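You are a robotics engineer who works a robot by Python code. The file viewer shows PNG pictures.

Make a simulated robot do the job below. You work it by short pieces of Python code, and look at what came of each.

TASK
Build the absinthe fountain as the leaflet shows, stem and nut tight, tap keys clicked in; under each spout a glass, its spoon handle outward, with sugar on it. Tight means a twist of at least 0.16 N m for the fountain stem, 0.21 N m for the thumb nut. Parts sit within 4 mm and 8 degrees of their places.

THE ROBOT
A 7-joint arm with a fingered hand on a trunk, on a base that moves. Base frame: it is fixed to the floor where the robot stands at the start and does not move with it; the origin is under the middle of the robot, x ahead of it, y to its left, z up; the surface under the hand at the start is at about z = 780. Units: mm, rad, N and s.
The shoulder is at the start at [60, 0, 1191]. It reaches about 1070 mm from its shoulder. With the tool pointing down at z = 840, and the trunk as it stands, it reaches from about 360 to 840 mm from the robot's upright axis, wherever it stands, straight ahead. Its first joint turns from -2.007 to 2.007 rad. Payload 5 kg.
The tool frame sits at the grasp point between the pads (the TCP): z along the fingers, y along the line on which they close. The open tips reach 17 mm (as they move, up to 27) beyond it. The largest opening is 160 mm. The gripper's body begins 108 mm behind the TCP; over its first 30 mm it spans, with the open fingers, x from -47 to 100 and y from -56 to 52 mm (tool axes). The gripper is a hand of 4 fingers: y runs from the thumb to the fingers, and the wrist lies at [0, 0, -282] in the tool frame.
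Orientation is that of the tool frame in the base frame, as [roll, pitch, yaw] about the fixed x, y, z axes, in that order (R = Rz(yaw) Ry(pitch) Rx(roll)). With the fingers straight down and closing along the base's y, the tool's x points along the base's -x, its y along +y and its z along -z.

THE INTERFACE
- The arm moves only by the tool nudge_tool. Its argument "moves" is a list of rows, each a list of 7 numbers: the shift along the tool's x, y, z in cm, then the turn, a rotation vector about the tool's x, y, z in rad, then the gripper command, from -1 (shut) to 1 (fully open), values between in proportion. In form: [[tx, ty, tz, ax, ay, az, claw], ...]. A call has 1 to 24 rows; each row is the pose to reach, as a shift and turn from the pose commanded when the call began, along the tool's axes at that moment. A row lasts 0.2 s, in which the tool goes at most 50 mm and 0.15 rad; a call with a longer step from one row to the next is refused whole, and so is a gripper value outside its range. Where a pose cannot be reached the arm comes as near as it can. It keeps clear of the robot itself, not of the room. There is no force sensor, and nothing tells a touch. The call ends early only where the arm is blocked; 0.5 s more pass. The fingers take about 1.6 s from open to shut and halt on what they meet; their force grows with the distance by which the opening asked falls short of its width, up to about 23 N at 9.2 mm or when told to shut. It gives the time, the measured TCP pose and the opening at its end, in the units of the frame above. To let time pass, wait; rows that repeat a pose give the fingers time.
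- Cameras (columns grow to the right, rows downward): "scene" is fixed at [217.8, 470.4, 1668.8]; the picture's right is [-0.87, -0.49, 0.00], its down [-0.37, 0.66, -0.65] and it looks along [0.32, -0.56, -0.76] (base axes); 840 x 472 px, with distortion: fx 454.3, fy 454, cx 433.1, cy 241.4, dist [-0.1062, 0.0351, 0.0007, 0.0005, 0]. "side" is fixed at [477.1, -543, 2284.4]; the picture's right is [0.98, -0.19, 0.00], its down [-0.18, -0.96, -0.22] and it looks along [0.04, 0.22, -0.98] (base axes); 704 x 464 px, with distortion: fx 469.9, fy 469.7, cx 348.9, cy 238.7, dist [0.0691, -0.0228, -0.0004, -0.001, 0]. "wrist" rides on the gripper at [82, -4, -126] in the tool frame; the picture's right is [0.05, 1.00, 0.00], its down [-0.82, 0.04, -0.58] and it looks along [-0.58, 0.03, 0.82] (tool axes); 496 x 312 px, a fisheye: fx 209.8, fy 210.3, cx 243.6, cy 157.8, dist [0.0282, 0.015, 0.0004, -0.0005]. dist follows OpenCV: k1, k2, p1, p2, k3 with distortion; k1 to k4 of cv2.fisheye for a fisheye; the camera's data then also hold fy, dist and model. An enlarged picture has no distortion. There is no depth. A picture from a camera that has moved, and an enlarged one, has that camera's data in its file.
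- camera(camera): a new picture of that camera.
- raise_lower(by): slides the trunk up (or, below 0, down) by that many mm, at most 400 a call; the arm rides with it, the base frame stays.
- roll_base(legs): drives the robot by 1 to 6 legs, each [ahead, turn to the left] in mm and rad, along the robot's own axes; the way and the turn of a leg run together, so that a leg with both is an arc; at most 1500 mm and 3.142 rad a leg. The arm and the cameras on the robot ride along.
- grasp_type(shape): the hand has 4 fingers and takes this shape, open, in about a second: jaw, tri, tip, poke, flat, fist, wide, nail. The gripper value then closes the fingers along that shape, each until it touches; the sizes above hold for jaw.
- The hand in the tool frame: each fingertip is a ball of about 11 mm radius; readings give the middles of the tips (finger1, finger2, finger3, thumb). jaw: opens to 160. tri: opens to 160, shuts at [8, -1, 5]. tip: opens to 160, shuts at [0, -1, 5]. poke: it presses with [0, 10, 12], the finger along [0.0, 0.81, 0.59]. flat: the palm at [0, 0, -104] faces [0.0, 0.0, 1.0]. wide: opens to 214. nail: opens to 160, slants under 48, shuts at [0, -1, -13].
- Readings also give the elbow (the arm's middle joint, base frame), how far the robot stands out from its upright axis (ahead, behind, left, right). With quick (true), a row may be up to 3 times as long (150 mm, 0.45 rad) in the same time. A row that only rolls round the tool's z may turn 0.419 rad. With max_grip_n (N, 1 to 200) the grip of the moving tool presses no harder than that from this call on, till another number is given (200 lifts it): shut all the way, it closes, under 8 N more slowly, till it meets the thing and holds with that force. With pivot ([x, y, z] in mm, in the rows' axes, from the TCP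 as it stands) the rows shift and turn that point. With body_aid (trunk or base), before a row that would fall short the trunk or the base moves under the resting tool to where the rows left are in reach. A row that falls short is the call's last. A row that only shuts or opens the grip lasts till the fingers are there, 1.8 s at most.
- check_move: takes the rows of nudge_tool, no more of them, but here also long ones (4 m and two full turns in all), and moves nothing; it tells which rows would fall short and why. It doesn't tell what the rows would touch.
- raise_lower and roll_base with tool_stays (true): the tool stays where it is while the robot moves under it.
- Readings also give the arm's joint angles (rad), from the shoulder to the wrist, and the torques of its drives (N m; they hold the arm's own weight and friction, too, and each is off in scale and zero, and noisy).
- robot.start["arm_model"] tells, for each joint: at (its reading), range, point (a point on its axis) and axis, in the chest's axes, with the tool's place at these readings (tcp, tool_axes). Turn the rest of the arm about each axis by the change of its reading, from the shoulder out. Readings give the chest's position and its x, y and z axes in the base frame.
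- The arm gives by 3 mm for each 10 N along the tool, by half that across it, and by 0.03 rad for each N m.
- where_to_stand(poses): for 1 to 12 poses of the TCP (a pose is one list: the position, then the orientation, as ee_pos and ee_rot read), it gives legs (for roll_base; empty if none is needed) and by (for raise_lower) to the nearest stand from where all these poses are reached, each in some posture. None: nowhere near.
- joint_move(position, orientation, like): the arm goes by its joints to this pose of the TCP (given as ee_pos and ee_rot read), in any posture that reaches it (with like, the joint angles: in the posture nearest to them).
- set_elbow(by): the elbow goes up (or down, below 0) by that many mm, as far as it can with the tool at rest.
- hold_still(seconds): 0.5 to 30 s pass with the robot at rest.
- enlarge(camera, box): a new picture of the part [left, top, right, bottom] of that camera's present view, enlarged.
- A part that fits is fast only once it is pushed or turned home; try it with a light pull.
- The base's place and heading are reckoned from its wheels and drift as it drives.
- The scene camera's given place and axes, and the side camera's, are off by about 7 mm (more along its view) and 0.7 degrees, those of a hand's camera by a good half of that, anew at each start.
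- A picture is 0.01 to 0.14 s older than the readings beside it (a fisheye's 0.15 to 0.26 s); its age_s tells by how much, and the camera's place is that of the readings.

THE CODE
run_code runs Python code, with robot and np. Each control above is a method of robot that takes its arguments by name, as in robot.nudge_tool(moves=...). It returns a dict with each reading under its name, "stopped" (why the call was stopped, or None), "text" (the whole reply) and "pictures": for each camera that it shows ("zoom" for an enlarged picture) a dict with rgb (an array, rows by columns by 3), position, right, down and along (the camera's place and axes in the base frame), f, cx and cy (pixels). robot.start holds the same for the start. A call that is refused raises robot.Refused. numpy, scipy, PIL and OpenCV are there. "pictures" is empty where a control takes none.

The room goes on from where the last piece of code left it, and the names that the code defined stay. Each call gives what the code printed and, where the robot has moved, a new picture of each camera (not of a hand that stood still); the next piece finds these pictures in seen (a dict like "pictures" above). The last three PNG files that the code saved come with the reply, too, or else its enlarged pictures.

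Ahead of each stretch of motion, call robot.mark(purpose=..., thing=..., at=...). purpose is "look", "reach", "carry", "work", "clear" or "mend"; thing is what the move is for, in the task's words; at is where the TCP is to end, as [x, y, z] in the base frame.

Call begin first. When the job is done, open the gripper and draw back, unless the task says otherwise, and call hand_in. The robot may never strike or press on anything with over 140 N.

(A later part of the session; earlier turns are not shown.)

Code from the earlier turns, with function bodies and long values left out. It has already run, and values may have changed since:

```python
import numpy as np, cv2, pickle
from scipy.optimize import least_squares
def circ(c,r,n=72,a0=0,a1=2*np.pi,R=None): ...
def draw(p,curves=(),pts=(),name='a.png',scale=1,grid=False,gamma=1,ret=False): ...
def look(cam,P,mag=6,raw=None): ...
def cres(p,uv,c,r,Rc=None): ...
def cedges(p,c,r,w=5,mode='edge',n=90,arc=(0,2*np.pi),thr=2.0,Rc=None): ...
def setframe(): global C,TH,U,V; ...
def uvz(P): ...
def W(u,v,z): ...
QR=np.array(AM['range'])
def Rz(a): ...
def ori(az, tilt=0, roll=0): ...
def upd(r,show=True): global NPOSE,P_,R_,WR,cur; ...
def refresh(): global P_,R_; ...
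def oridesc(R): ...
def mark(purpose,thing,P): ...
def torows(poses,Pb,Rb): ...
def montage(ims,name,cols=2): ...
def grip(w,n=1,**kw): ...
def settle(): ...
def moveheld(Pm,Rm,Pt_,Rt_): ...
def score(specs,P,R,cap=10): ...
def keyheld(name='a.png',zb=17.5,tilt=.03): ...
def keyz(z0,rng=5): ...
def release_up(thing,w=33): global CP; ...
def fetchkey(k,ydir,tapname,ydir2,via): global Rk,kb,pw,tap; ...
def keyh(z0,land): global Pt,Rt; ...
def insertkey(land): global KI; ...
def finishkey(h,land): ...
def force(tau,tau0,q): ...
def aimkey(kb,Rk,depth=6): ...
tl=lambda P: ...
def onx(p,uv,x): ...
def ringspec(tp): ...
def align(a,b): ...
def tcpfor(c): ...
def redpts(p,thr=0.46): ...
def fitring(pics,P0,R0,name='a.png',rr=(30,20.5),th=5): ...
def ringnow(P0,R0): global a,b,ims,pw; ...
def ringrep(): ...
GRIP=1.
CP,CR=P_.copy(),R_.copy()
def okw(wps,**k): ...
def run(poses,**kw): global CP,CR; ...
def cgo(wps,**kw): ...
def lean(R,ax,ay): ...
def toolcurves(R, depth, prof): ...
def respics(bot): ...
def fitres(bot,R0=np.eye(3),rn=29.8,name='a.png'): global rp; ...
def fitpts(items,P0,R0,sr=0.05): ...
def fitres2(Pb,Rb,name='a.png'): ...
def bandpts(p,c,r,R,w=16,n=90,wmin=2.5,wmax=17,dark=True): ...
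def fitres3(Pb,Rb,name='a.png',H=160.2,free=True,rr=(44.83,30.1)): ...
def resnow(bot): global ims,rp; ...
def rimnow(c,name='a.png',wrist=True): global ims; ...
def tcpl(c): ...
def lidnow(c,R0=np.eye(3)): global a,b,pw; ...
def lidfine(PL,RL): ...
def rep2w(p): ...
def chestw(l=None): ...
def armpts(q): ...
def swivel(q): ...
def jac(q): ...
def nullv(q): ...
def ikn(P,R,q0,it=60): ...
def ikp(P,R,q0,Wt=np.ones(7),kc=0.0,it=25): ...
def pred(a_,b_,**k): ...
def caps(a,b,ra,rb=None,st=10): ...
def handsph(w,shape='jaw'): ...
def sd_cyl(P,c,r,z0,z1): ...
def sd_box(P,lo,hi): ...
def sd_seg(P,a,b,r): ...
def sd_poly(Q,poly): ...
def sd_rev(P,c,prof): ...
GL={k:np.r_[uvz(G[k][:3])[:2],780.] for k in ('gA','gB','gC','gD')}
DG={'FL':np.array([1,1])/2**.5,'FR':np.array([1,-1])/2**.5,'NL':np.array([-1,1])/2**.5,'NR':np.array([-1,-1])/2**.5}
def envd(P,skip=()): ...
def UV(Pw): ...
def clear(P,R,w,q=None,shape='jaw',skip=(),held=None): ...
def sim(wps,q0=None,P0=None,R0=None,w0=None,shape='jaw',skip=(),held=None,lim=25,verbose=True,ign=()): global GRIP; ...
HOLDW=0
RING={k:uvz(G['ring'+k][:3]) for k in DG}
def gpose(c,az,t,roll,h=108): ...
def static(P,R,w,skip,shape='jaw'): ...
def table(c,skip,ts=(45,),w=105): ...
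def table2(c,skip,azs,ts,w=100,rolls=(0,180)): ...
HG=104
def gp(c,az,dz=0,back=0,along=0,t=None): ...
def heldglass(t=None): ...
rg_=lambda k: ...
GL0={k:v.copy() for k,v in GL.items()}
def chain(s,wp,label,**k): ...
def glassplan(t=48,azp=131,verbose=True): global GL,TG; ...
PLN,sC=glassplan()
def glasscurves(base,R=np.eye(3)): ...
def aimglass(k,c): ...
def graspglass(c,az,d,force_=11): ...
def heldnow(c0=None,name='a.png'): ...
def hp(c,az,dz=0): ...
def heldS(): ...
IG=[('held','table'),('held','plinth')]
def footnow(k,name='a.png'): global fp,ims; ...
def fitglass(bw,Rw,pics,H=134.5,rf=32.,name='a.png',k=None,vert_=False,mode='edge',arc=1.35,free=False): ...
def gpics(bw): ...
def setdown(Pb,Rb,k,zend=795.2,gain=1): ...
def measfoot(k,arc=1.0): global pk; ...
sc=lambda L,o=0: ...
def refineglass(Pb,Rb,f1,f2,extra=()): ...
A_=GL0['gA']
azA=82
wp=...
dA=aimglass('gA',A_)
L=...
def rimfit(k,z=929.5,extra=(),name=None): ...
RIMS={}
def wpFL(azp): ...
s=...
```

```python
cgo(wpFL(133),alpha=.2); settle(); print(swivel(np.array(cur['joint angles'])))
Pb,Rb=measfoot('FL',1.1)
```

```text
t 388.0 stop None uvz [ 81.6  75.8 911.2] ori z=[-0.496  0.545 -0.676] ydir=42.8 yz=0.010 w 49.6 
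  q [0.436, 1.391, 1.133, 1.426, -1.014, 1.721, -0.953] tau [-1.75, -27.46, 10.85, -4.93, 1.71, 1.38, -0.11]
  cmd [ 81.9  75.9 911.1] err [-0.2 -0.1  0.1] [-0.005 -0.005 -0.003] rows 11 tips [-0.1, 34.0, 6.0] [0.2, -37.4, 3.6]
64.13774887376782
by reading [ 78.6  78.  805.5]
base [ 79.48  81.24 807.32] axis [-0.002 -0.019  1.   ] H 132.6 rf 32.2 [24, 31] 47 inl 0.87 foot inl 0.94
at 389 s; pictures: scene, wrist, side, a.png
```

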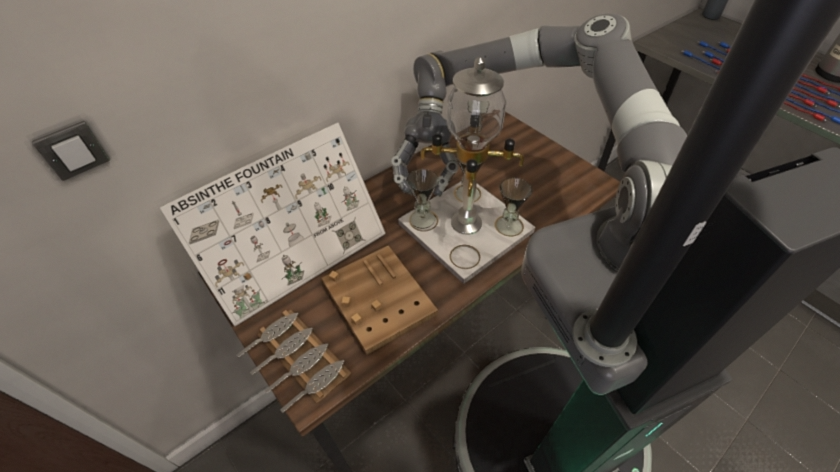

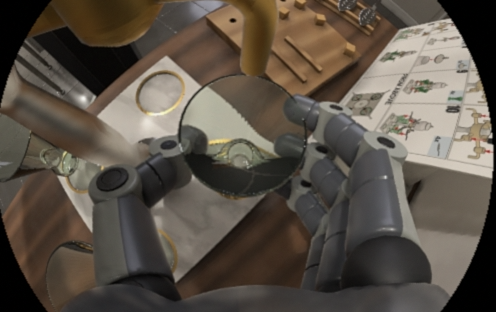

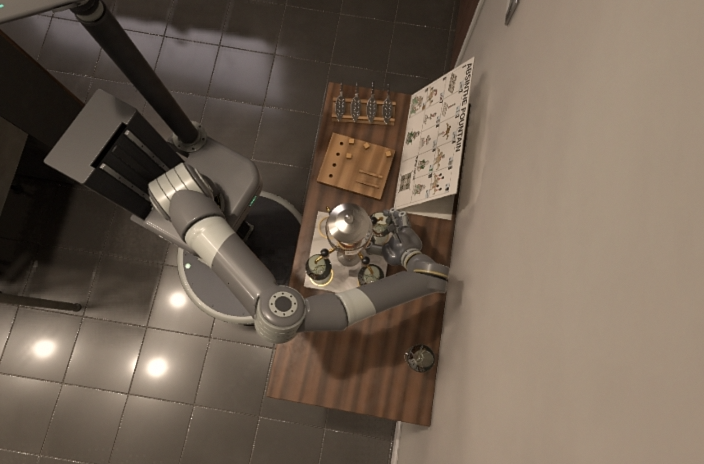

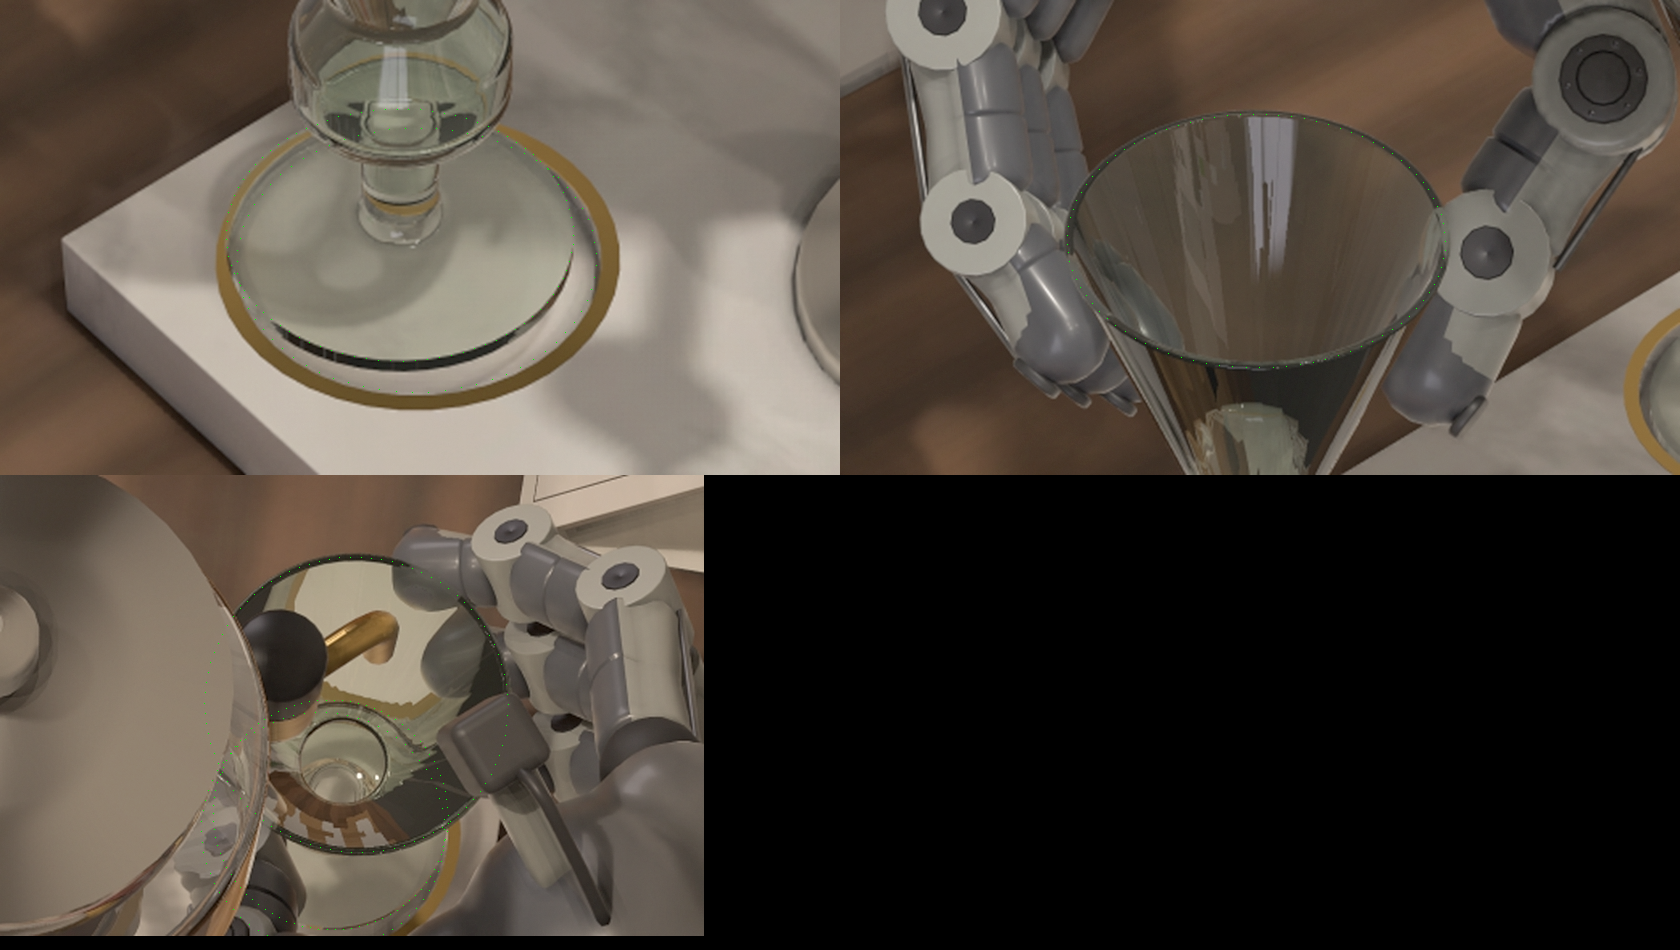

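```python
def setdown(Pb,Rb,k,zend=793.9):
    tgt=W(RING[k][0],RING[k][1],zend); Pn,Rn=moveheld(Pb,Rb,tgt,align(Rb[:,2],[0,0,1])@Rb); h=Pb[2]-zend
    tau0=np.array(cur['joint torques'])
    rows=[(Pn+[0,0,z],Rn,GRIP) for z in (max(h-2,8.5),8,5,2.3,0)]
    run(rows,alpha=0); print('F',force(np.array(cur['joint torques']),tau0,np.array(cur['joint angles'])).round(1)); settle()
    bw=W(RING[k][0],RING[k][1],794.4); pk=gpics(bw)
    montage([draw(q,[circ(bw+[0,0,2.4],32.2,90),circ(bw+[0,0,135],38,90)],ret=True,gamma=.8) for q in [pk['foot']]+pk['rim']],'b.png',2); return pk
pk=setdown(Pb,Rb,'FL')
```

```text
t 389.8 stop None uvz [ 81.4  75.7 900.4] ori z=[-0.497  0.539 -0.68 ] ydir=42.8 yz=0.002 w 49.6 
  q [0.431, 1.398, 1.119, 1.426, -1.018, 1.703, -0.946] tau [-1.68, -26.52, 10.13, -5.0, 1.34, 0.84, -0.12]
  cmd [ 80.9  74.9 900.2] err [0.5 0.8 0.2] [ 0.005 -0.004 -0.004] rows 5 tips [-0.1, 34.0, 6.0] [0.2, -37.4, 3.6]
F [ 0.8  0.7 -2.1]
at 390 s; pictures: scene, wrist, side, b.png
```

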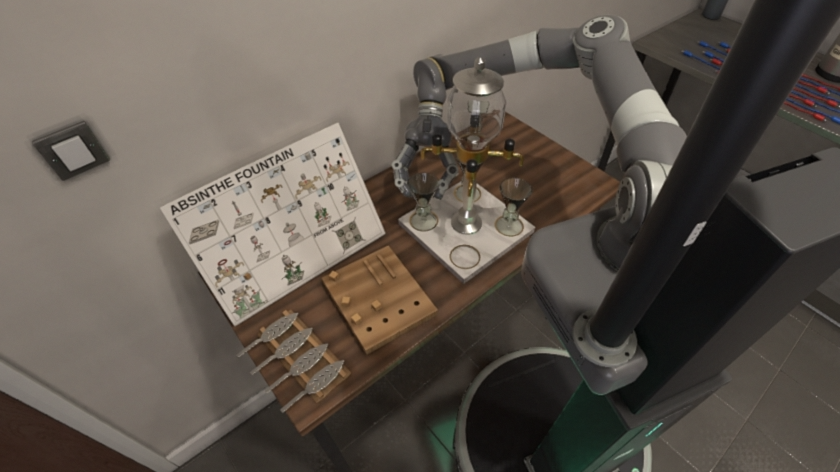

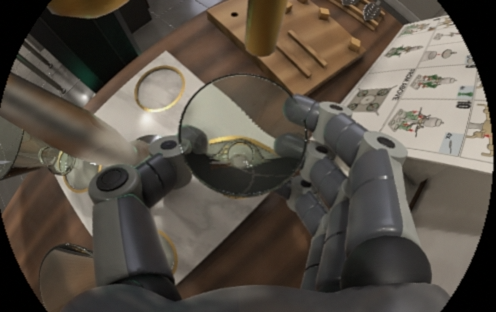

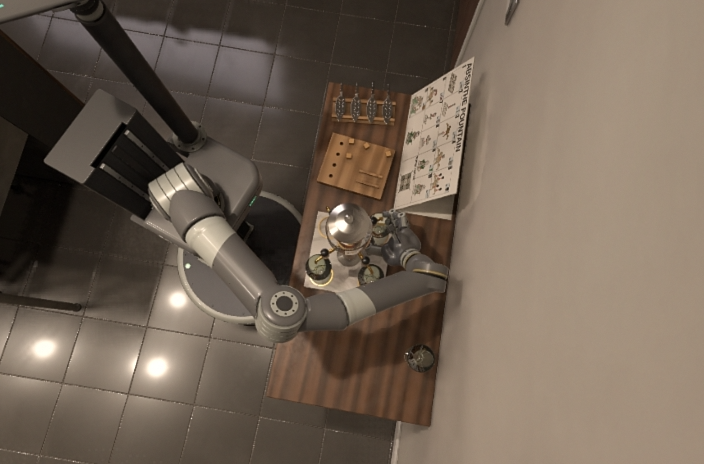

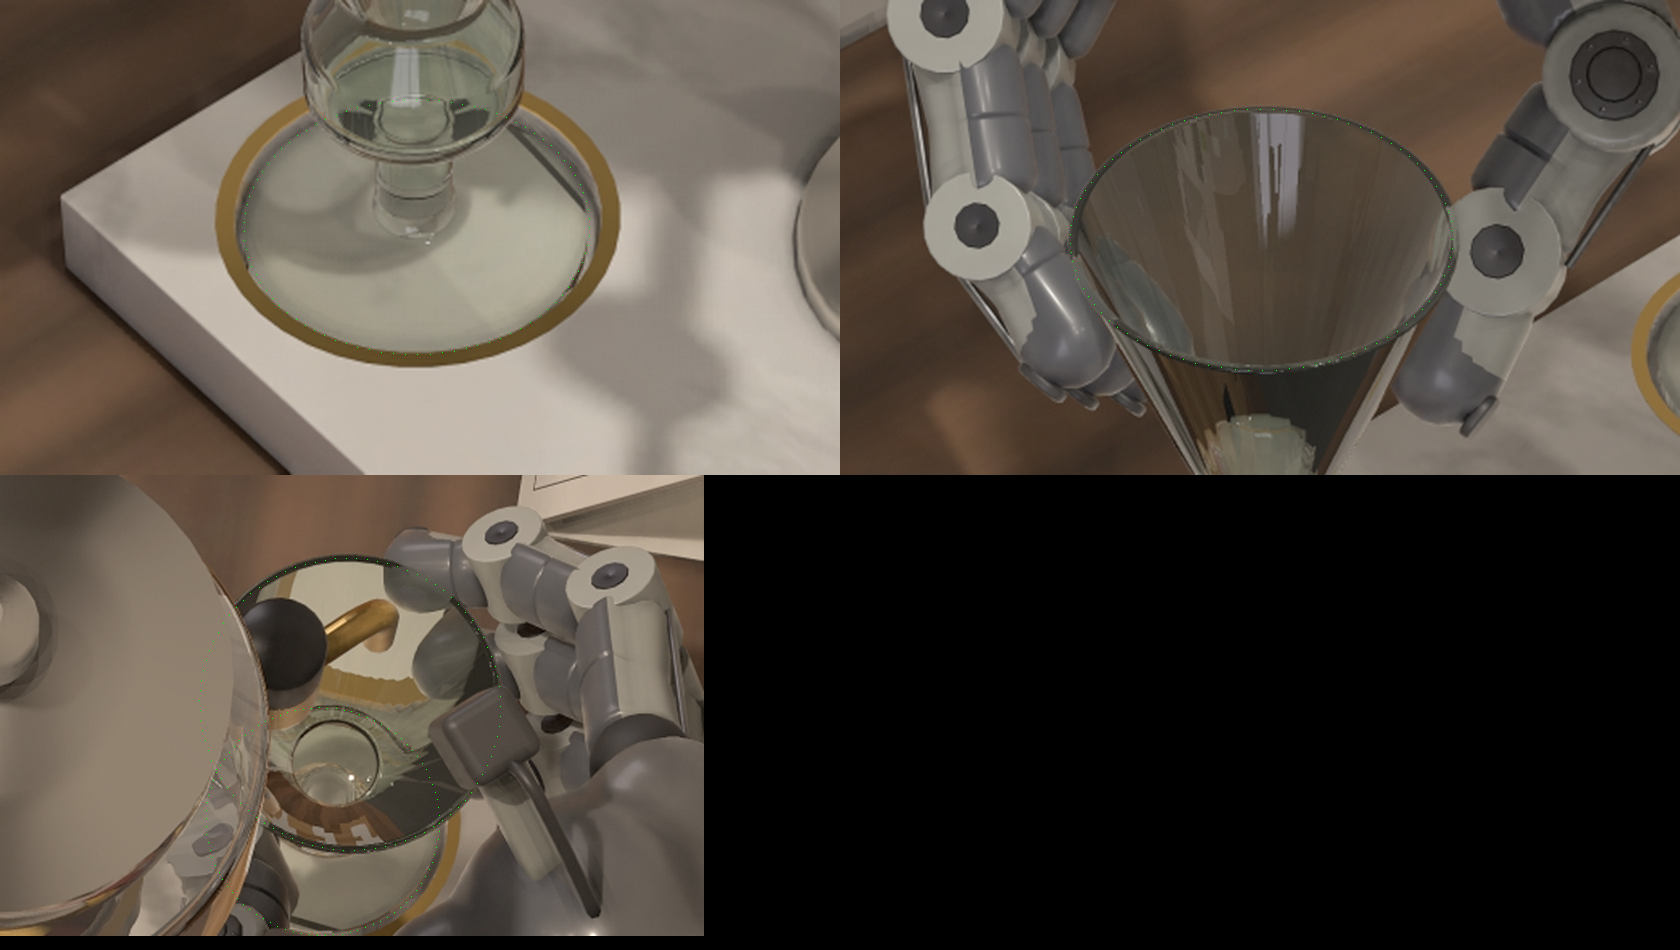

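```python
import inspect
GL['FL']=rg_('FL')
print(HOLDW, DG, RING, GL0)
for k in ('toC','graspC','toB','carryA'):
    print(k,[(uvz(w[0]).round(0),oridesc(w[1]) if False else None,w[2:]) for w in PLN[k]])
print(QR)
a=robot.camera(camera='scene'); b=robot.camera(camera='side')
from PIL import Image
Image.fromarray(a['pictures']['scene']['rgb']).resize((1680,944)).save('a.png'); Image.fromarray(b['pictures']['side']['rgb']).resize((1408,928)).save('b.png')
```

```text
0 {'FL': array([0.707, 0.707]), 'FR': array([ 0.707, -0.707]), 'NL': array([-0.707,  0.707]), 'NR': array([-0.707, -0.707])} {'FL': array([ 78.316,  78.285, 799.345]), 'FR': array([ 78.348, -78.314, 799.345]), 'NL': array([-78.345,  78.343, 799.345]), 'NR': array([-78.319, -78.314, 799.345])} {'gA': array([225.407, 102.192, 780.   ]), 'gB': array([240.791, -97.11 , 780.   ]), 'gC': array([ 254.051, -280.334,  780.   ]), 'gD': array([ -35.604, -225.392,  780.   ])}
toC [(array([128.,  42., 926.]), None, (98, 18)), (array([201., -24., 957.]), None, (100,)), (array([ 204., -174., 1017.]), None, (104,)), (array([ 180., -316.,  983.]), None, (104,)), (array([ 212., -297.,  924.]), None, (104, 25))]
graspC [(array([ 251., -283.,  887.]), None, (100, 14))]
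toB [(array([ -79., -138.,  954.]), None, (100, 22)), (array([  29., -219.,  967.]), None, (104,)), (array([ 168., -155.,  978.]), None, (104,)), (array([ 206., -125.,  924.]), None, (104, 25))]
carryA [(array([226.,  98., 923.]), None, (None, 14)), (array([167.,  82., 926.]), None, (None, 25)), (array([113.,  69., 920.]), None, (None, 25)), (array([ 82.,  76., 916.]), None, (None, 15)), (array([ 82.,  76., 904.]), None, (None, 5))]
[[-1.955  1.955]
 [-0.314  2.705]
 [-2.566  2.566]
 [ 0.035  2.566]
 [-2.862  2.862]
 [-2.862  2.862]
 [-3.002  3.002]]
at 390 s; pictures: a.png, b.png
```

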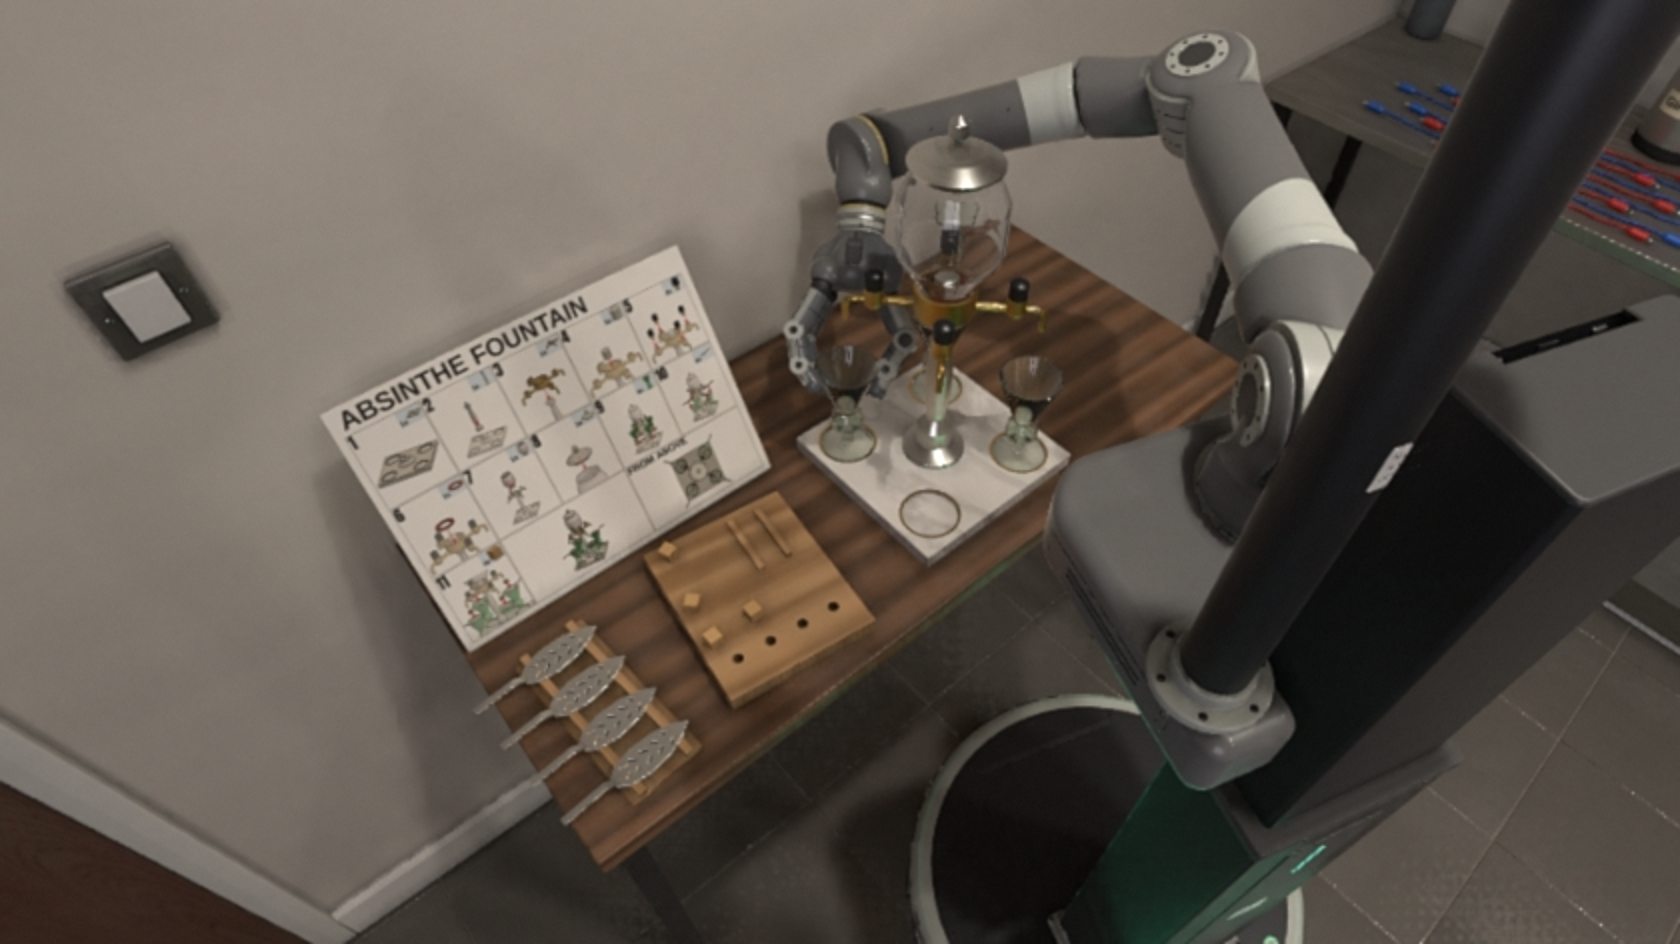

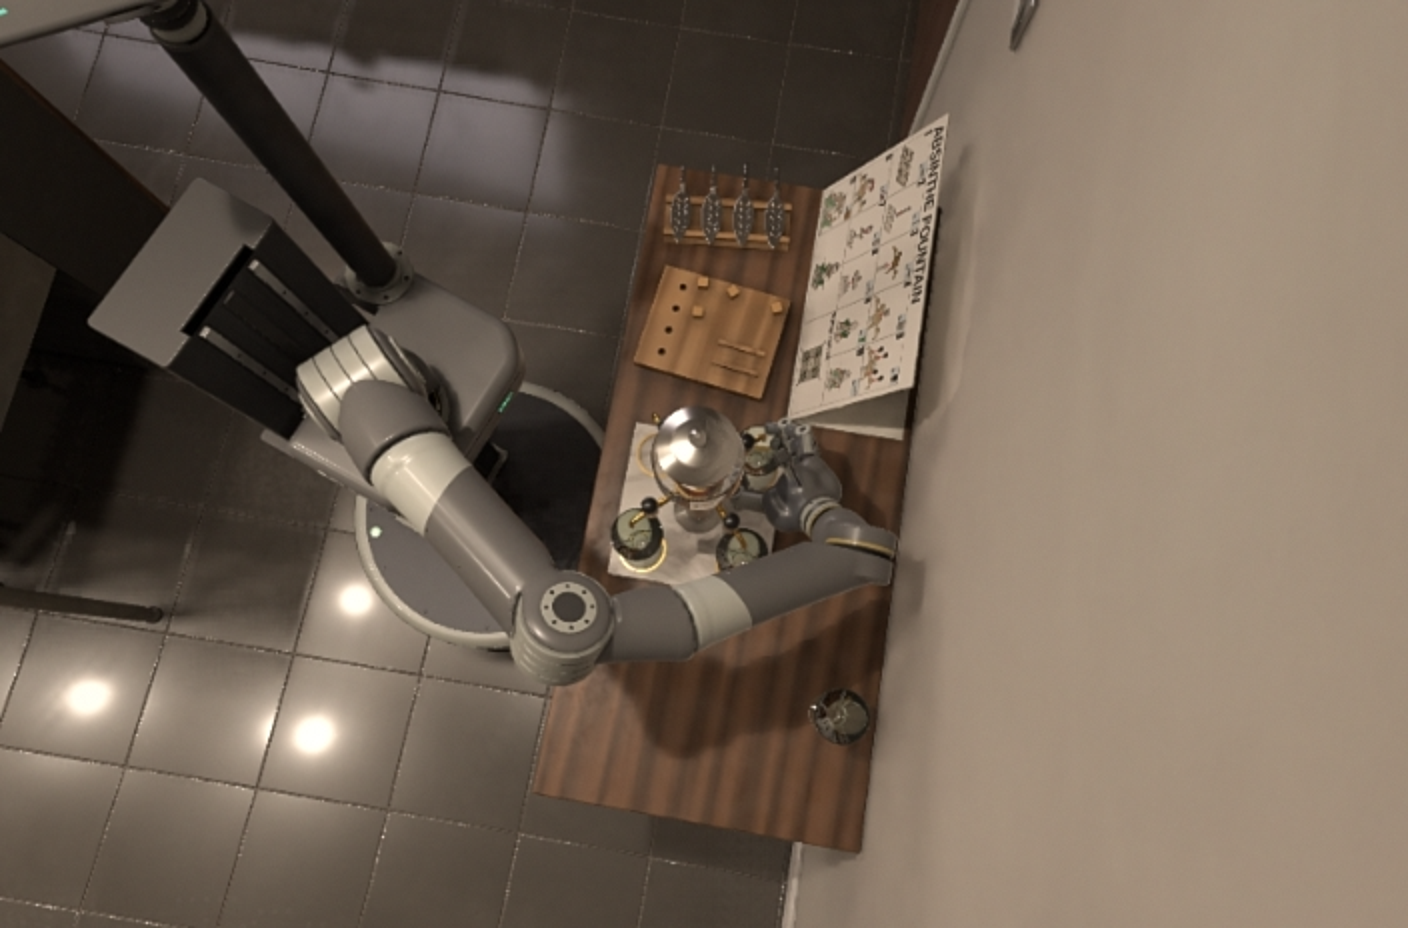

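```python
import time
C=GL['gC']; TG=48
def gpr(c,az,dz=0,back=0,along=0,t=None,roll=180):
    P,R=gpose(c,az,t or TG,roll,HG); hz=R[:,2].copy(); hz[2]=0; hz/=np.linalg.norm(hz)
    return P+[0,0,dz]-hz*back-R[:,2]*along,R
t0=time.time()
ret=[(*gp((125,45,796.5),121,22),98,18),(*gp((200,-20,830),95,20),100),(*gp((205,-170,880),60,30),104)]
s1=sim(ret+[(*gp(C,25,25,0,105),104),(*gp(C,20,0,0,55),104,25)],w0=98)
print(time.time()-t0)
for az in (-100,-90,-75,-60,-45):
  for t in (48,55):
    for roll in (180,0):
        P,R=gpr(rg_('NL'),az,t=t,roll=roll)
        print(az,t,roll,[(b[0].round(1),round(b[1]),b[2],round(b[3],2)) for b in static(P,R,70,())])
```

```text
rows 65 ikerr 267.6 margin 0.00 q [ 0.08  0.29 -1.28  0.93  0.46  2.49 -0.67] sw -28 [(-206, 0, 'wrist/wall'), (-191, 0, 'fore/wall'), (-133, 0, 'palm/wall'), (-118, 0, 'box/wall'), (-113, 0, 'f-30/wall'), (-100, 0, 'f0/wall'), (-86, 0, 'f30/wall'), (-81, 61, 'upper/plinth')]
1.4216933250427246
-100 48 180 []
-100 48 0 []
-100 55 180 []
-100 55 0 []
-90 48 180 []
-90 48 0 []
-90 55 180 []
-90 55 0 []
-75 48 180 []
-75 48 0 []
-75 55 180 []
-75 55 0 []
-60 48 180 []
-60 48 0 []
-60 55 180 []
-60 55 0 []
-45 48 180 []
-45 48 0 []
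-45 55 180 []
-45 55 0 []
at 390 s; pictures: none, as the robot has not moved
```

```python
C=np.zeros(3); TG=48
c1_=PLN['toC'][1][0]-gp((200,-20,830),95,20)[0]; c2_=PLN['toC'][2][0]-gp((205,-170,880),60,30)[0]; c3_=PLN['graspC'][0][0]-gp(GL['gC'],20)[0]
print(c1_,c2_,c3_)
C=c1_.copy(); C[2]=0; C_KEEP=C.copy()
print(C,uvz(P_))
bw=W(RING['NL'][0],RING['NL'][1],799.3)
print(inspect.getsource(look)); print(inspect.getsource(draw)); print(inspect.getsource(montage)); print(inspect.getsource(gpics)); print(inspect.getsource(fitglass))
```

```text
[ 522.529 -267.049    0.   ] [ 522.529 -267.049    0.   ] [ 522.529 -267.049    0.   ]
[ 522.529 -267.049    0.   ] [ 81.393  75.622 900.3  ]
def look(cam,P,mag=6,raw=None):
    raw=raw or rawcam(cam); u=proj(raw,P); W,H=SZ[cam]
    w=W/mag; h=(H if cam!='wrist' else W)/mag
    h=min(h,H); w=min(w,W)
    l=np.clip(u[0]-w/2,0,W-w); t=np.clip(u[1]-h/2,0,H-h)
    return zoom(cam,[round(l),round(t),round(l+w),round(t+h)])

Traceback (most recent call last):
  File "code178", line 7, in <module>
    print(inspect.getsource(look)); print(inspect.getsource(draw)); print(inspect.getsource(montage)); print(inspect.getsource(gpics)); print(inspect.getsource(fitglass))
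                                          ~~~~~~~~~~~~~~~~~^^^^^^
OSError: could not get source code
at 390 s; pictures: none, as the robot has not moved
```

```python
gCc=GL['gC'].copy()
def _t():
    t0=time.time()
    ret=[(*gp((125,45,796.5),121,22),98,18),(*gp((200,-20,830),95,20),100),(*gp((205,-170,880),60,30),104)]
    s1=sim(ret+[(*gp(gCc,25,25,0,105),104),(*gp(gCc,20,0,0,55),104,25)],w0=98)
    print(time.time()-t0)
    for az in (-100,-90,-75,-60,-45):
      for t in (48,55):
        for roll in (180,0):
            P,R=gpr(rg_('NL'),az,t=t,roll=roll)
            print(az,t,roll,[(b[0].round(1),round(b[1]),b[2],round(b[3],2)) for b in static(P,R,70,())])
_t()
```

```text
rows 21 ikerr 0.2 margin 0.74 q [ 1.1   1.21  1.03  1.72 -0.51  0.32  0.52] sw 54 [(11, 0, 'f30/FL'), (13, 2, 'thumb/FR'), (14, 1, 'thumb/FL'), (16, 0, 'cam/tapFL'), (18, 0, 'f0/FL'), (20, 0, 'thumb/stem')]
0.3343827724456787
-100 48 180 [(array([-0.4,  0.9,  0.7,  2. , -1.5,  1.7, -2. ]), 26, ('cam', 'tapNL'), np.float64(0.52)), (array([-2. ,  1.4, -1.2,  2. ,  0.2,  1.3,  3. ]), 26, ('cam', 'tapNL'), np.float64(0.0))]
-100 48 0 [(array([-0.5,  0.8,  0.6,  2. , -1.4,  1.6,  1.1]), 31, ('f-30', 'stem'), np.float64(0.53))]
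-100 55 180 [(array([-0.5,  1. ,  0.6,  2. , -1.5,  1.8, -2.1]), 38, ('thumb', 'FL'), np.float64(0.59)), (array([-2. ,  1.4, -1.2,  2. ,  0.1,  1.4,  3. ]), 38, ('thumb', 'FL'), np.float64(0.0))]
-100 55 0 [(array([-0.6,  0.9,  0.5,  2. , -1.5,  1.8,  1. ]), 32, ('f-30', 'stem'), np.float64(0.6))]
-90 48 180 [(array([-0.5,  0.9,  0.7,  2.1, -1.6,  1.7, -2. ]), 27, ('cam', 'tapNL'), np.float64(0.44))]
-90 48 0 [(array([-0.5,  0.8,  0.6,  2.1, -1.5,  1.6,  1.1]), 35, ('f-30', 'stem'), np.float64(0.44))]
-90 55 180 [(array([-0.6,  0.9,  0.6,  2.1, -1.6,  1.8, -2.1]), 40, ('cam', 'tapNL'), np.float64(0.51))]
-90 55 0 [(array([-0.6,  0.9,  0.6,  2.1, -1.6,  1.8,  1.1]), 36, ('f-30', 'stem'), np.float64(0.51))]
-75 48 180 [(array([-0.5,  0.8,  0.7,  2.3, -1.7,  1.6, -2. ]), 27, ('cam', 'tapNL'), np.float64(0.31))]
-75 48 0 [(array([-0.5,  0.8,  0.6,  2.3, -1.7,  1.6,  1.1]), 45, ('f-30', 'stem'), np.float64(0.31))]
-75 55 180 [(array([-0.6,  0.9,  0.6,  2.2, -1.7,  1.7, -2. ]), 40, ('cam', 'tapNL'), np.float64(0.36))]
-75 55 0 [(array([-0.6,  0.9,  0.6,  2.2, -1.8,  1.8,  1.1]), 47, ('f-30', 'stem'), np.float64(0.37))]
-60 48 180 [(array([-0.5,  0.8,  0.7,  2.4, -1.9,  1.5, -2. ]), 27, ('cam', 'tapNL'), np.float64(0.16)), (array([-1.8,  0.8, -0.6,  2.4,  2.6, -0.6,  1.3]), 27, ('cam', 'tapNL'), np.float64(0.16))]
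-60 48 0 [(array([-0.4,  0.9,  0.9,  2.4, -2. ,  1.8,  1.1]), 53, ('palm', 'tapNL'), np.float64(0.17))]
-60 55 180 [(array([-0.7,  0.9,  0.6,  2.4, -1.9,  1.7, -2. ]), 40, ('cam', 'tapNL'), np.float64(0.21)), (array([-0.3,  1.2,  1. ,  2.4,  2.4, -2.3,  2.5]), 14, ('upper', 'stem'), np.float64(0.21))]
-60 55 0 [(array([-0.4,  1.1,  0.9,  2.4, -2.2,  2.1,  1. ]), 56, ('f-30', 'FL'), np.float64(0.21))]
-45 48 180 [(array([-0.6,  0.8,  0.6,  2.5, -2.1,  1.5, -2. ]), 27, ('cam', 'tapNL'), np.float64(0.02)), (array([-0.1,  1.2,  1.1,  2.5,  2.2, -2.4,  2.4]), -1, ('fore', 'stem'), np.float64(0.02))]
-45 48 0 [(array([-0.1,  1.3,  1.1,  2.5, -2.8,  2.5,  0.5]), -16, ('fore', 'stem'), np.float64(0.02))]
-45 55 180 [(array([-0.7,  0.8,  0.6,  2.5, -2.1,  1.6, -1.9]), 30, ('palm', 'chest'), np.float64(0.05)), (array([-0.3,  1.2,  1. ,  2.5,  2.3, -2.4,  2.6]), -11, ('upper', 'stem'), np.float64(0.05)), (array([-1.9,  0.8, -0.6,  2.5,  2.1, -0.6,  1.7]), 30, ('palm', 'chest'), np.float64(0.05))]
-45 55 0 [(array([-0.2,  1.2,  1. ,  2.5, -2.8,  2.5,  0.6]), -22, ('upper', 'stem'), np.float64(0.06))]
at 390 s; pictures: none, as the robot has not moved
```

```python
TG=50
R0n=ori(0,TG,180).T; hbN=np.array([0,-2,5.])-R0n[:,2]*HG
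heldN=np.array([np.r_[hbN+R0n@[r*np.cos(a_),r*np.sin(a_),h],2.4] for r,h in ((30,2),(18,46),(20,90),(28,112),(36,133)) for a_ in np.arange(0,6.28,.6)])
def toC(az0):
    return [(*gp((125,45,796.5),121,22,t=48),98,18),(*gp((200,-20,830),95,20,t=48),100),(*gp((205,-170,880),60,30,t=48),104),(*gp(gCc,az0+5,25,0,105),104),(*gp(gCc,az0,0,0,55),104,25)]
QC={}
for az0 in (0,10,20):
    s_=sim(toC(az0)+[(*gp(gCc,az0),90)],w0=98); QC[az0]=s_
def carryC(x,az0):
    azf=x[-1]; NL=rg_('NL')
    w=[(*gp(gCc,az0,36),None,14)]
    for i in range((len(x)-1)//4): w.append((*gp(x[4*i:4*i+3],x[4*i+3]),None))
    w+=[(*gp(NL,azf,22,45),None,30),(*gp(NL,azf,16),None,18)]
    return w
def costC(x,az0,verbose=False):
    s0=QC[az0]; s=sim(carryC(x,az0),s0['q'],s0['P'],s0['R'],60,held=heldN,skip=('gC',),lim=42,verbose=verbose,ign=())
    pen=0
    for b in s['bad']:
        nm=b[2]
        if nm in('held/table','held/plinth','held/wall') and (b[1]<4 or b[1]>s['n']-7): continue
        if b[1]<3: continue
        lim=42 if b[1]<s['n']-4 else 25
        pen+=max(0,lim-b[0])*.5
    dq=np.abs(np.diff(s['qs'],axis=0))
    return s['n']+pen+max(0,.2-s['marg'])*150+min(s['err'],50)*1+dq.sum()*.5+max(0,dq.max()-.25)*30,s
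def es(f,x0,sig,T=40,seed=0):
    rng=np.random.default_rng(seed); t0=time.time(); x=np.array(x0,float); fx=f(x); sig=np.array(sig,float); n=0; k=1.
    while time.time()-t0<T:
        y=x+k*sig*rng.normal(size=len(x))*(rng.random(len(x))<.4); fy=f(y); n+=1
        if fy<fx: x,fx=y,fy; k=min(k*1.25,1.5)
        else: k=max(k*.96,.2)
    print('evals',n,'cost %.1f'%fx,x.round(0)); return x
xa=[100,-260,1050,0, -130,-150,1150,-50, -160,40,1100,-80, -110,170,900,-80, -80]
xb=[220,-200,1050,10, 190,-20,1190,0, 120,170,1150,-30, -40,200,950,-70, -80]
for x_ in (xa,xb): print(costC(np.array(x_,float),10,True)[0])
```

```text
rows 25 ikerr 0.2 margin 0.55 q [ 0.81  1.07  0.73  1.82 -0.15 -0.25  0.92] sw 37 [(9, 23, 'f30/gC'), (10, 24, 'thumb/gC'), (11, 0, 'f30/FL'), (13, 2, 'thumb/FR'), (14, 1, 'thumb/FL'), (15, 24, 'f0/gC'), (16, 0, 'cam/tapFL'), (18, 0, 'f0/FL')]
rows 24 ikerr 0.2 margin 0.68 q [ 0.94  1.19  0.87  1.73 -0.37 -0.01  0.74] sw 47 [(9, 22, 'f30/gC'), (10, 23, 'thumb/gC'), (11, 0, 'f30/FL'), (13, 2, 'thumb/FR'), (14, 1, 'thumb/FL'), (15, 23, 'f0/gC'), (16, 0, 'cam/tapFL'), (18, 0, 'f0/FL')]
rows 23 ikerr 0.2 margin 0.72 q [ 1.01  1.31  1.    1.62 -0.5   0.27  0.5 ] sw 57 [(9, 21, 'f30/gC'), (10, 22, 'thumb/gC'), (11, 0, 'f30/FL'), (13, 2, 'thumb/FR'), (14, 1, 'thumb/FL'), (15, 22, 'f0/gC'), (16, 0, 'cam/tapFL'), (18, 0, 'f0/FL')]
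rows 36 ikerr 191.3 margin 0.00 q [ 1.17 -0.31  1.87  2.42 -0.36  0.85  3.  ] sw -18 [(1, 0, 'held/table'), (13, 35, 'held/plinth'), (26, 25, 'held/tapNL'), (32, 0, 'f30/wall'), (36, 0, 'held/wall'), (37, 25, 'f-30/chest'), (40, 35, 'cam/tapNL')]
186.11334482868435
rows 37 ikerr 191.3 margin 0.00 q [ 1.16 -0.31  1.86  2.43 -0.36  0.85  3.  ] sw -18 [(1, 0, 'held/table'), (13, 36, 'held/plinth'), (30, 31, 'held/tapNL'), (32, 0, 'f30/wall'), (36, 0, 'held/wall'), (36, 30, 'f30/tapNL'), (40, 36, 'cam/tapNL')]
145.90647748200118
at 390 s; pictures: none, as the robot has not moved
```

```python
QC[30]=sim(toC(30)+[(*gp(gCc,30),90)],w0=98)
for az0 in (20,30):
  for x_ in (xa,xb):
    c_,s_=costC(np.array(x_,float),az0,True); print(c_)
print(s_['qs'][::2].round(2))
xa1=es(lambda x:costC(x,20)[0],xa,[30,40,40,15]*4+[8],T=60)
print(costC(xa1,20,True)[0])
```

```text
rows 22 ikerr 0.2 margin 0.77 q [ 1.02  1.41  1.09  1.48 -0.58  0.55  0.25] sw 63 [(9, 20, 'f30/gC'), (10, 21, 'thumb/gC'), (11, 0, 'f30/FL'), (13, 2, 'thumb/FR'), (13, 21, 'f30/wall'), (14, 1, 'thumb/FL'), (15, 21, 'f0/gC'), (16, 0, 'cam/tapFL')]
rows 36 ikerr 191.3 margin 0.00 q [ 1.17 -0.31  1.87  2.42 -0.36  0.85  3.  ] sw -18 [(1, 0, 'held/table'), (13, 35, 'held/plinth'), (25, 0, 'f30/wall'), (26, 25, 'held/tapNL'), (35, 0, 'held/wall'), (37, 25, 'f-30/chest'), (40, 35, 'cam/tapNL')]
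183.55233426399695
rows 37 ikerr 191.3 margin 0.00 q [ 1.16 -0.31  1.86  2.43 -0.36  0.85  3.  ] sw -18 [(1, 0, 'held/table'), (13, 36, 'held/plinth'), (25, 0, 'f30/wall'), (30, 31, 'held/tapNL'), (35, 0, 'held/wall'), (36, 30, 'f30/tapNL'), (40, 36, 'cam/tapNL')]
159.99063587667172
rows 36 ikerr 191.3 margin 0.00 q [ 1.17 -0.31  1.87  2.43 -0.36  0.85  3.  ] sw -18 [(1, 0, 'held/table'), (13, 35, 'held/plinth'), (20, 1, 'f30/wall'), (26, 25, 'held/tapNL'), (35, 1, 'held/wall'), (37, 1, 'f0/wall'), (37, 25, 'f-30/chest'), (40, 35, 'cam/tapNL')]
183.914892536152
rows 37 ikerr 191.3 margin 0.00 q [ 1.16 -0.31  1.86  2.43 -0.36  0.85  3.  ] sw -18 [(1, 0, 'held/table'), (13, 36, 'held/plinth'), (20, 1, 'f30/wall'), (30, 31, 'held/tapNL'), (35, 1, 'held/wall'), (36, 30, 'f30/tapNL'), (37, 1, 'f0/wall'), (40, 36, 'cam/tapNL')]
160.04027134182402
[[ 1.02  1.41  1.09  1.49 -0.58  0.55  0.25]
 [ 1.03  1.37  1.11  1.5  -0.57  0.56  0.27]
 [ 1.06  1.21  1.12  1.64 -0.52  0.46  0.43]
 [ 1.09  0.99  1.14  1.81 -0.42  0.33  0.66]
 [ 1.13  0.75  1.19  1.92 -0.31  0.27  0.85]
 [ 1.19  0.52  1.29  2.   -0.2   0.25  1.  ]
 [ 1.3   0.3   1.47  2.06 -0.08  0.26  1.12]
 [ 1.82  0.14  2.07  2.06 -0.08  0.33  1.32]
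 [ 1.93  0.12  2.3   2.03 -0.35  0.4   1.73]
 [ 1.79  0.11  2.57  2.08 -1.25  0.81  2.75]
 [ 1.58 -0.04  2.55  1.99 -1.29  1.11  2.94]
 [ 1.01 -0.31  1.97  1.98 -0.99  1.12  3.  ]
 [ 1.23 -0.31  2.25  1.94 -0.96  1.36  3.  ]
 [ 1.32 -0.31  2.36  1.96 -0.87  1.48  3.  ]
 [ 1.12 -0.31  2.1   2.08 -0.68  1.36  3.  ]
 [ 1.11 -0.31  2.01  2.21 -0.54  1.19  3.  ]
 [ 1.14 -0.31  1.95  2.34 -0.4   1.    3.  ]
 [ 1.15 -0.31  1.89  2.41 -0.36  0.88  3.  ]
 [ 1.16 -0.31  1.86  2.43 -0.36  0.85  3.  ]]
evals 47 cost 123.5 [ 117. -228. 1005.  -14. -126. -137. 1171.  -52. -156.   39. 1086.  -80. -102.  180.  927.  -84.  -67.]
rows 36 ikerr 523.0 margin 0.14 q [ 1.66  0.    1.54  2.33 -0.41  0.81  2.01] sw 0 [(1, 0, 'held/table'), (13, 35, 'held/plinth'), (21, 24, 'held/tapNL'), (25, 0, 'f30/wall'), (35, 0, 'held/wall'), (41, 35, 'cam/tapNL')]
123.48455062005795
at 390 s; pictures: none, as the robot has not moved
```

```python
def chk(wps):
    r=robot.check_move(moves=torows([(w[0],w[1],0.) for w in wps],CP,CR)); return r
for az0 in (20,):
  for x_ in (xa,xb):
    r_=chk(toC(az0)+[(*gp(gCc,az0),90)]+carryC(np.array(x_,float),az0)); print(r_['text'][:900]); print(r_.keys())
_,_,pts_,axs_=armpts(cur['joint angles']); print(UV(pts_).round(0)); print((axs_@Rz(TH)).round(2))
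```

```text
would fall short: row 9, 10, 11, 12, 13 (row 9: joint 6 at its end (1 is at the shoulder); short by 156.0 mm and 3.107 rad; another posture of the arm reaches the last pose; with body_aid the robot looks for a place from which the rows are in reach)
fingertips at the last pose, as now bent (base frame): [[436.0, -186.0, 939.0], [442.0, -168.0, 916.0], [451.0, -149.0, 894.0], [513.0, -180.0, 918.0]]
dict_keys(['stopped', 'text', 'would fall short', 'fingertips at the last pose, as now bent (base frame)', 'pictures'])
every row is in reach
fingertips at the last pose, as now bent (base frame): [[436.0, -186.0, 939.0], [442.0, -168.0, 916.0], [451.0, -149.0, 894.0], [513.0, -180.0, 918.0]]
dict_keys(['stopped', 'text', 'every row is in reach', 'fingertips at the last pose, as now bent (base frame)', 'pictures'])
[[-409.    4. 1091.]
 [-409.    4. 1191.]
 [-327.  -76. 1211.]
 [-108. -238. 1240.]
 [  13. -207. 1199.]
 [ 220.  -76. 1092.]
 [ 185.  -39. 1044.]]
[[-0.   -0.   -1.  ]
 [ 0.7   0.72 -0.  ]
 [ 0.71 -0.69  0.17]
 [ 0.19  0.42  0.89]
 [ 0.78  0.49 -0.4 ]
 [ 0.03  1.    0.03]
 [-0.5   0.54 -0.68]]
at 390 s; pictures: scene, wrist, side
```

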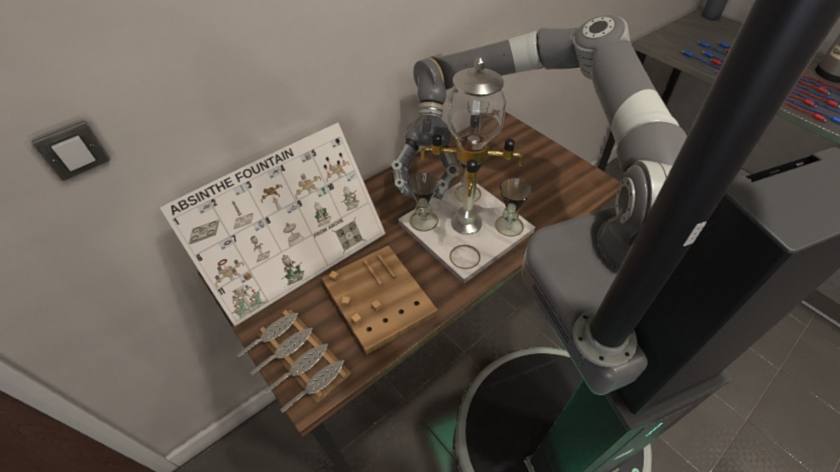

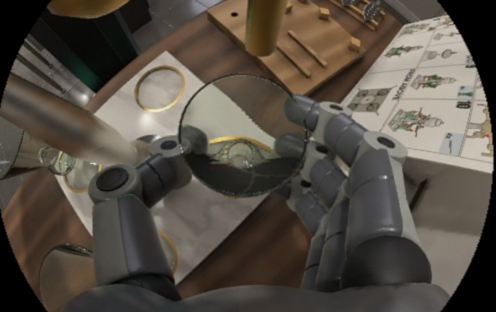

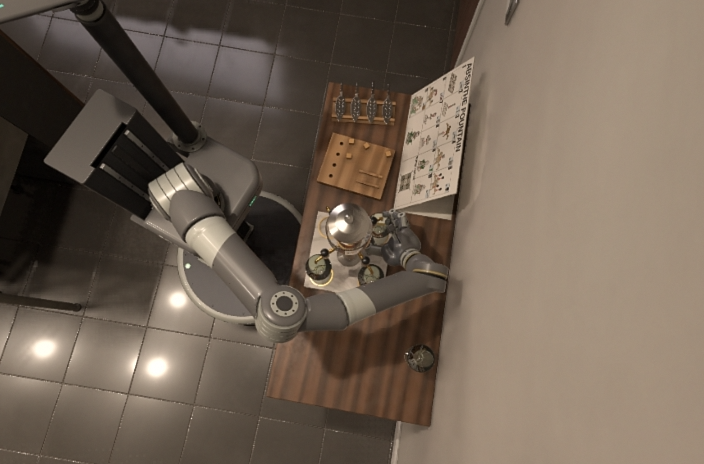

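```python
xc=[220,-250,1000,-25, 200,-90,1130,-75, 150,130,1130,-85, -50,200,960,-85, -80]
for az0 in (10,20):
    t0_=time.time(); c_,s_=costC(np.array(xc,float),az0,True); print(c_,time.time()-t0_)
print(s_['qs'][::2].round(2))
```

```text
rows 37 ikerr 140.4 margin 0.00 q [-0.32  0.97  0.9   2.21  2.52 -1.94  2.28] sw 41 [(1, 0, 'held/table'), (13, 36, 'held/plinth'), (28, 31, 'held/tapNL'), (32, 0, 'f30/wall'), (34, 10, 'wrist/stem'), (36, 0, 'held/wall'), (40, 36, 'cam/tapNL')]
160.88980681491304 0.5997357368469238
rows 38 ikerr 141.1 margin 0.00 q [-0.5   0.83  0.69  2.21  2.51 -1.69  2.1 ] sw 29 [(1, 0, 'held/table'), (13, 37, 'held/plinth'), (25, 0, 'f30/wall'), (28, 32, 'held/tapNL'), (34, 11, 'wrist/stem'), (35, 0, 'held/wall'), (40, 37, 'cam/tapNL')]
164.4324088570331 0.6211013793945312
[[ 1.01  1.31  1.01  1.62 -0.5   0.27  0.5 ]
 [ 1.02  1.26  1.02  1.64 -0.49  0.29  0.52]
 [ 0.98  1.03  0.94  1.81 -0.35  0.06  0.79]
 [ 0.8   0.68  0.75  1.98 -0.03 -0.17  1.09]
 [ 0.35  0.38  0.33  2.06  0.41 -0.19  1.15]
 [-0.73  0.33 -0.69  2.05  1.77 -0.15  0.26]
 [-0.8   0.3  -0.54  1.94  2.29 -0.67  0.26]
 [-0.91  0.37 -0.52  1.73  2.63 -1.12  0.44]
 [-0.99  0.45 -0.51  1.55  2.86 -1.47  0.63]
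 [-0.71  0.47  0.04  1.46  2.86 -1.84  1.  ]
 [-0.29  0.62  0.84  1.33  2.86 -2.34  1.53]
 [-0.3   0.52  0.84  1.41  2.86 -2.21  1.55]
 [-0.3   0.41  0.84  1.61  2.86 -2.02  1.58]
 [-0.37  0.36  0.84  1.77  2.86 -1.87  1.65]
 [-0.46  0.45  0.84  1.87  2.86 -1.83  1.81]
 [-0.61  0.7   0.74  1.97  2.86 -1.92  2.02]
 [-0.6   0.79  0.72  2.07  2.72 -1.82  2.08]
 [-0.57  0.84  0.7   2.15  2.59 -1.73  2.11]
 [-0.5   0.83  0.69  2.21  2.52 -1.69  2.1 ]]
at 390 s; pictures: none, as the robot has not moved
```

```python
import os; print(os.cpu_count())
try:
    import numba; print('numba')
except Exception as e: print(e)
```

```text
2
No module named 'numba'
at 390 s; pictures: none, as the robot has not moved
```

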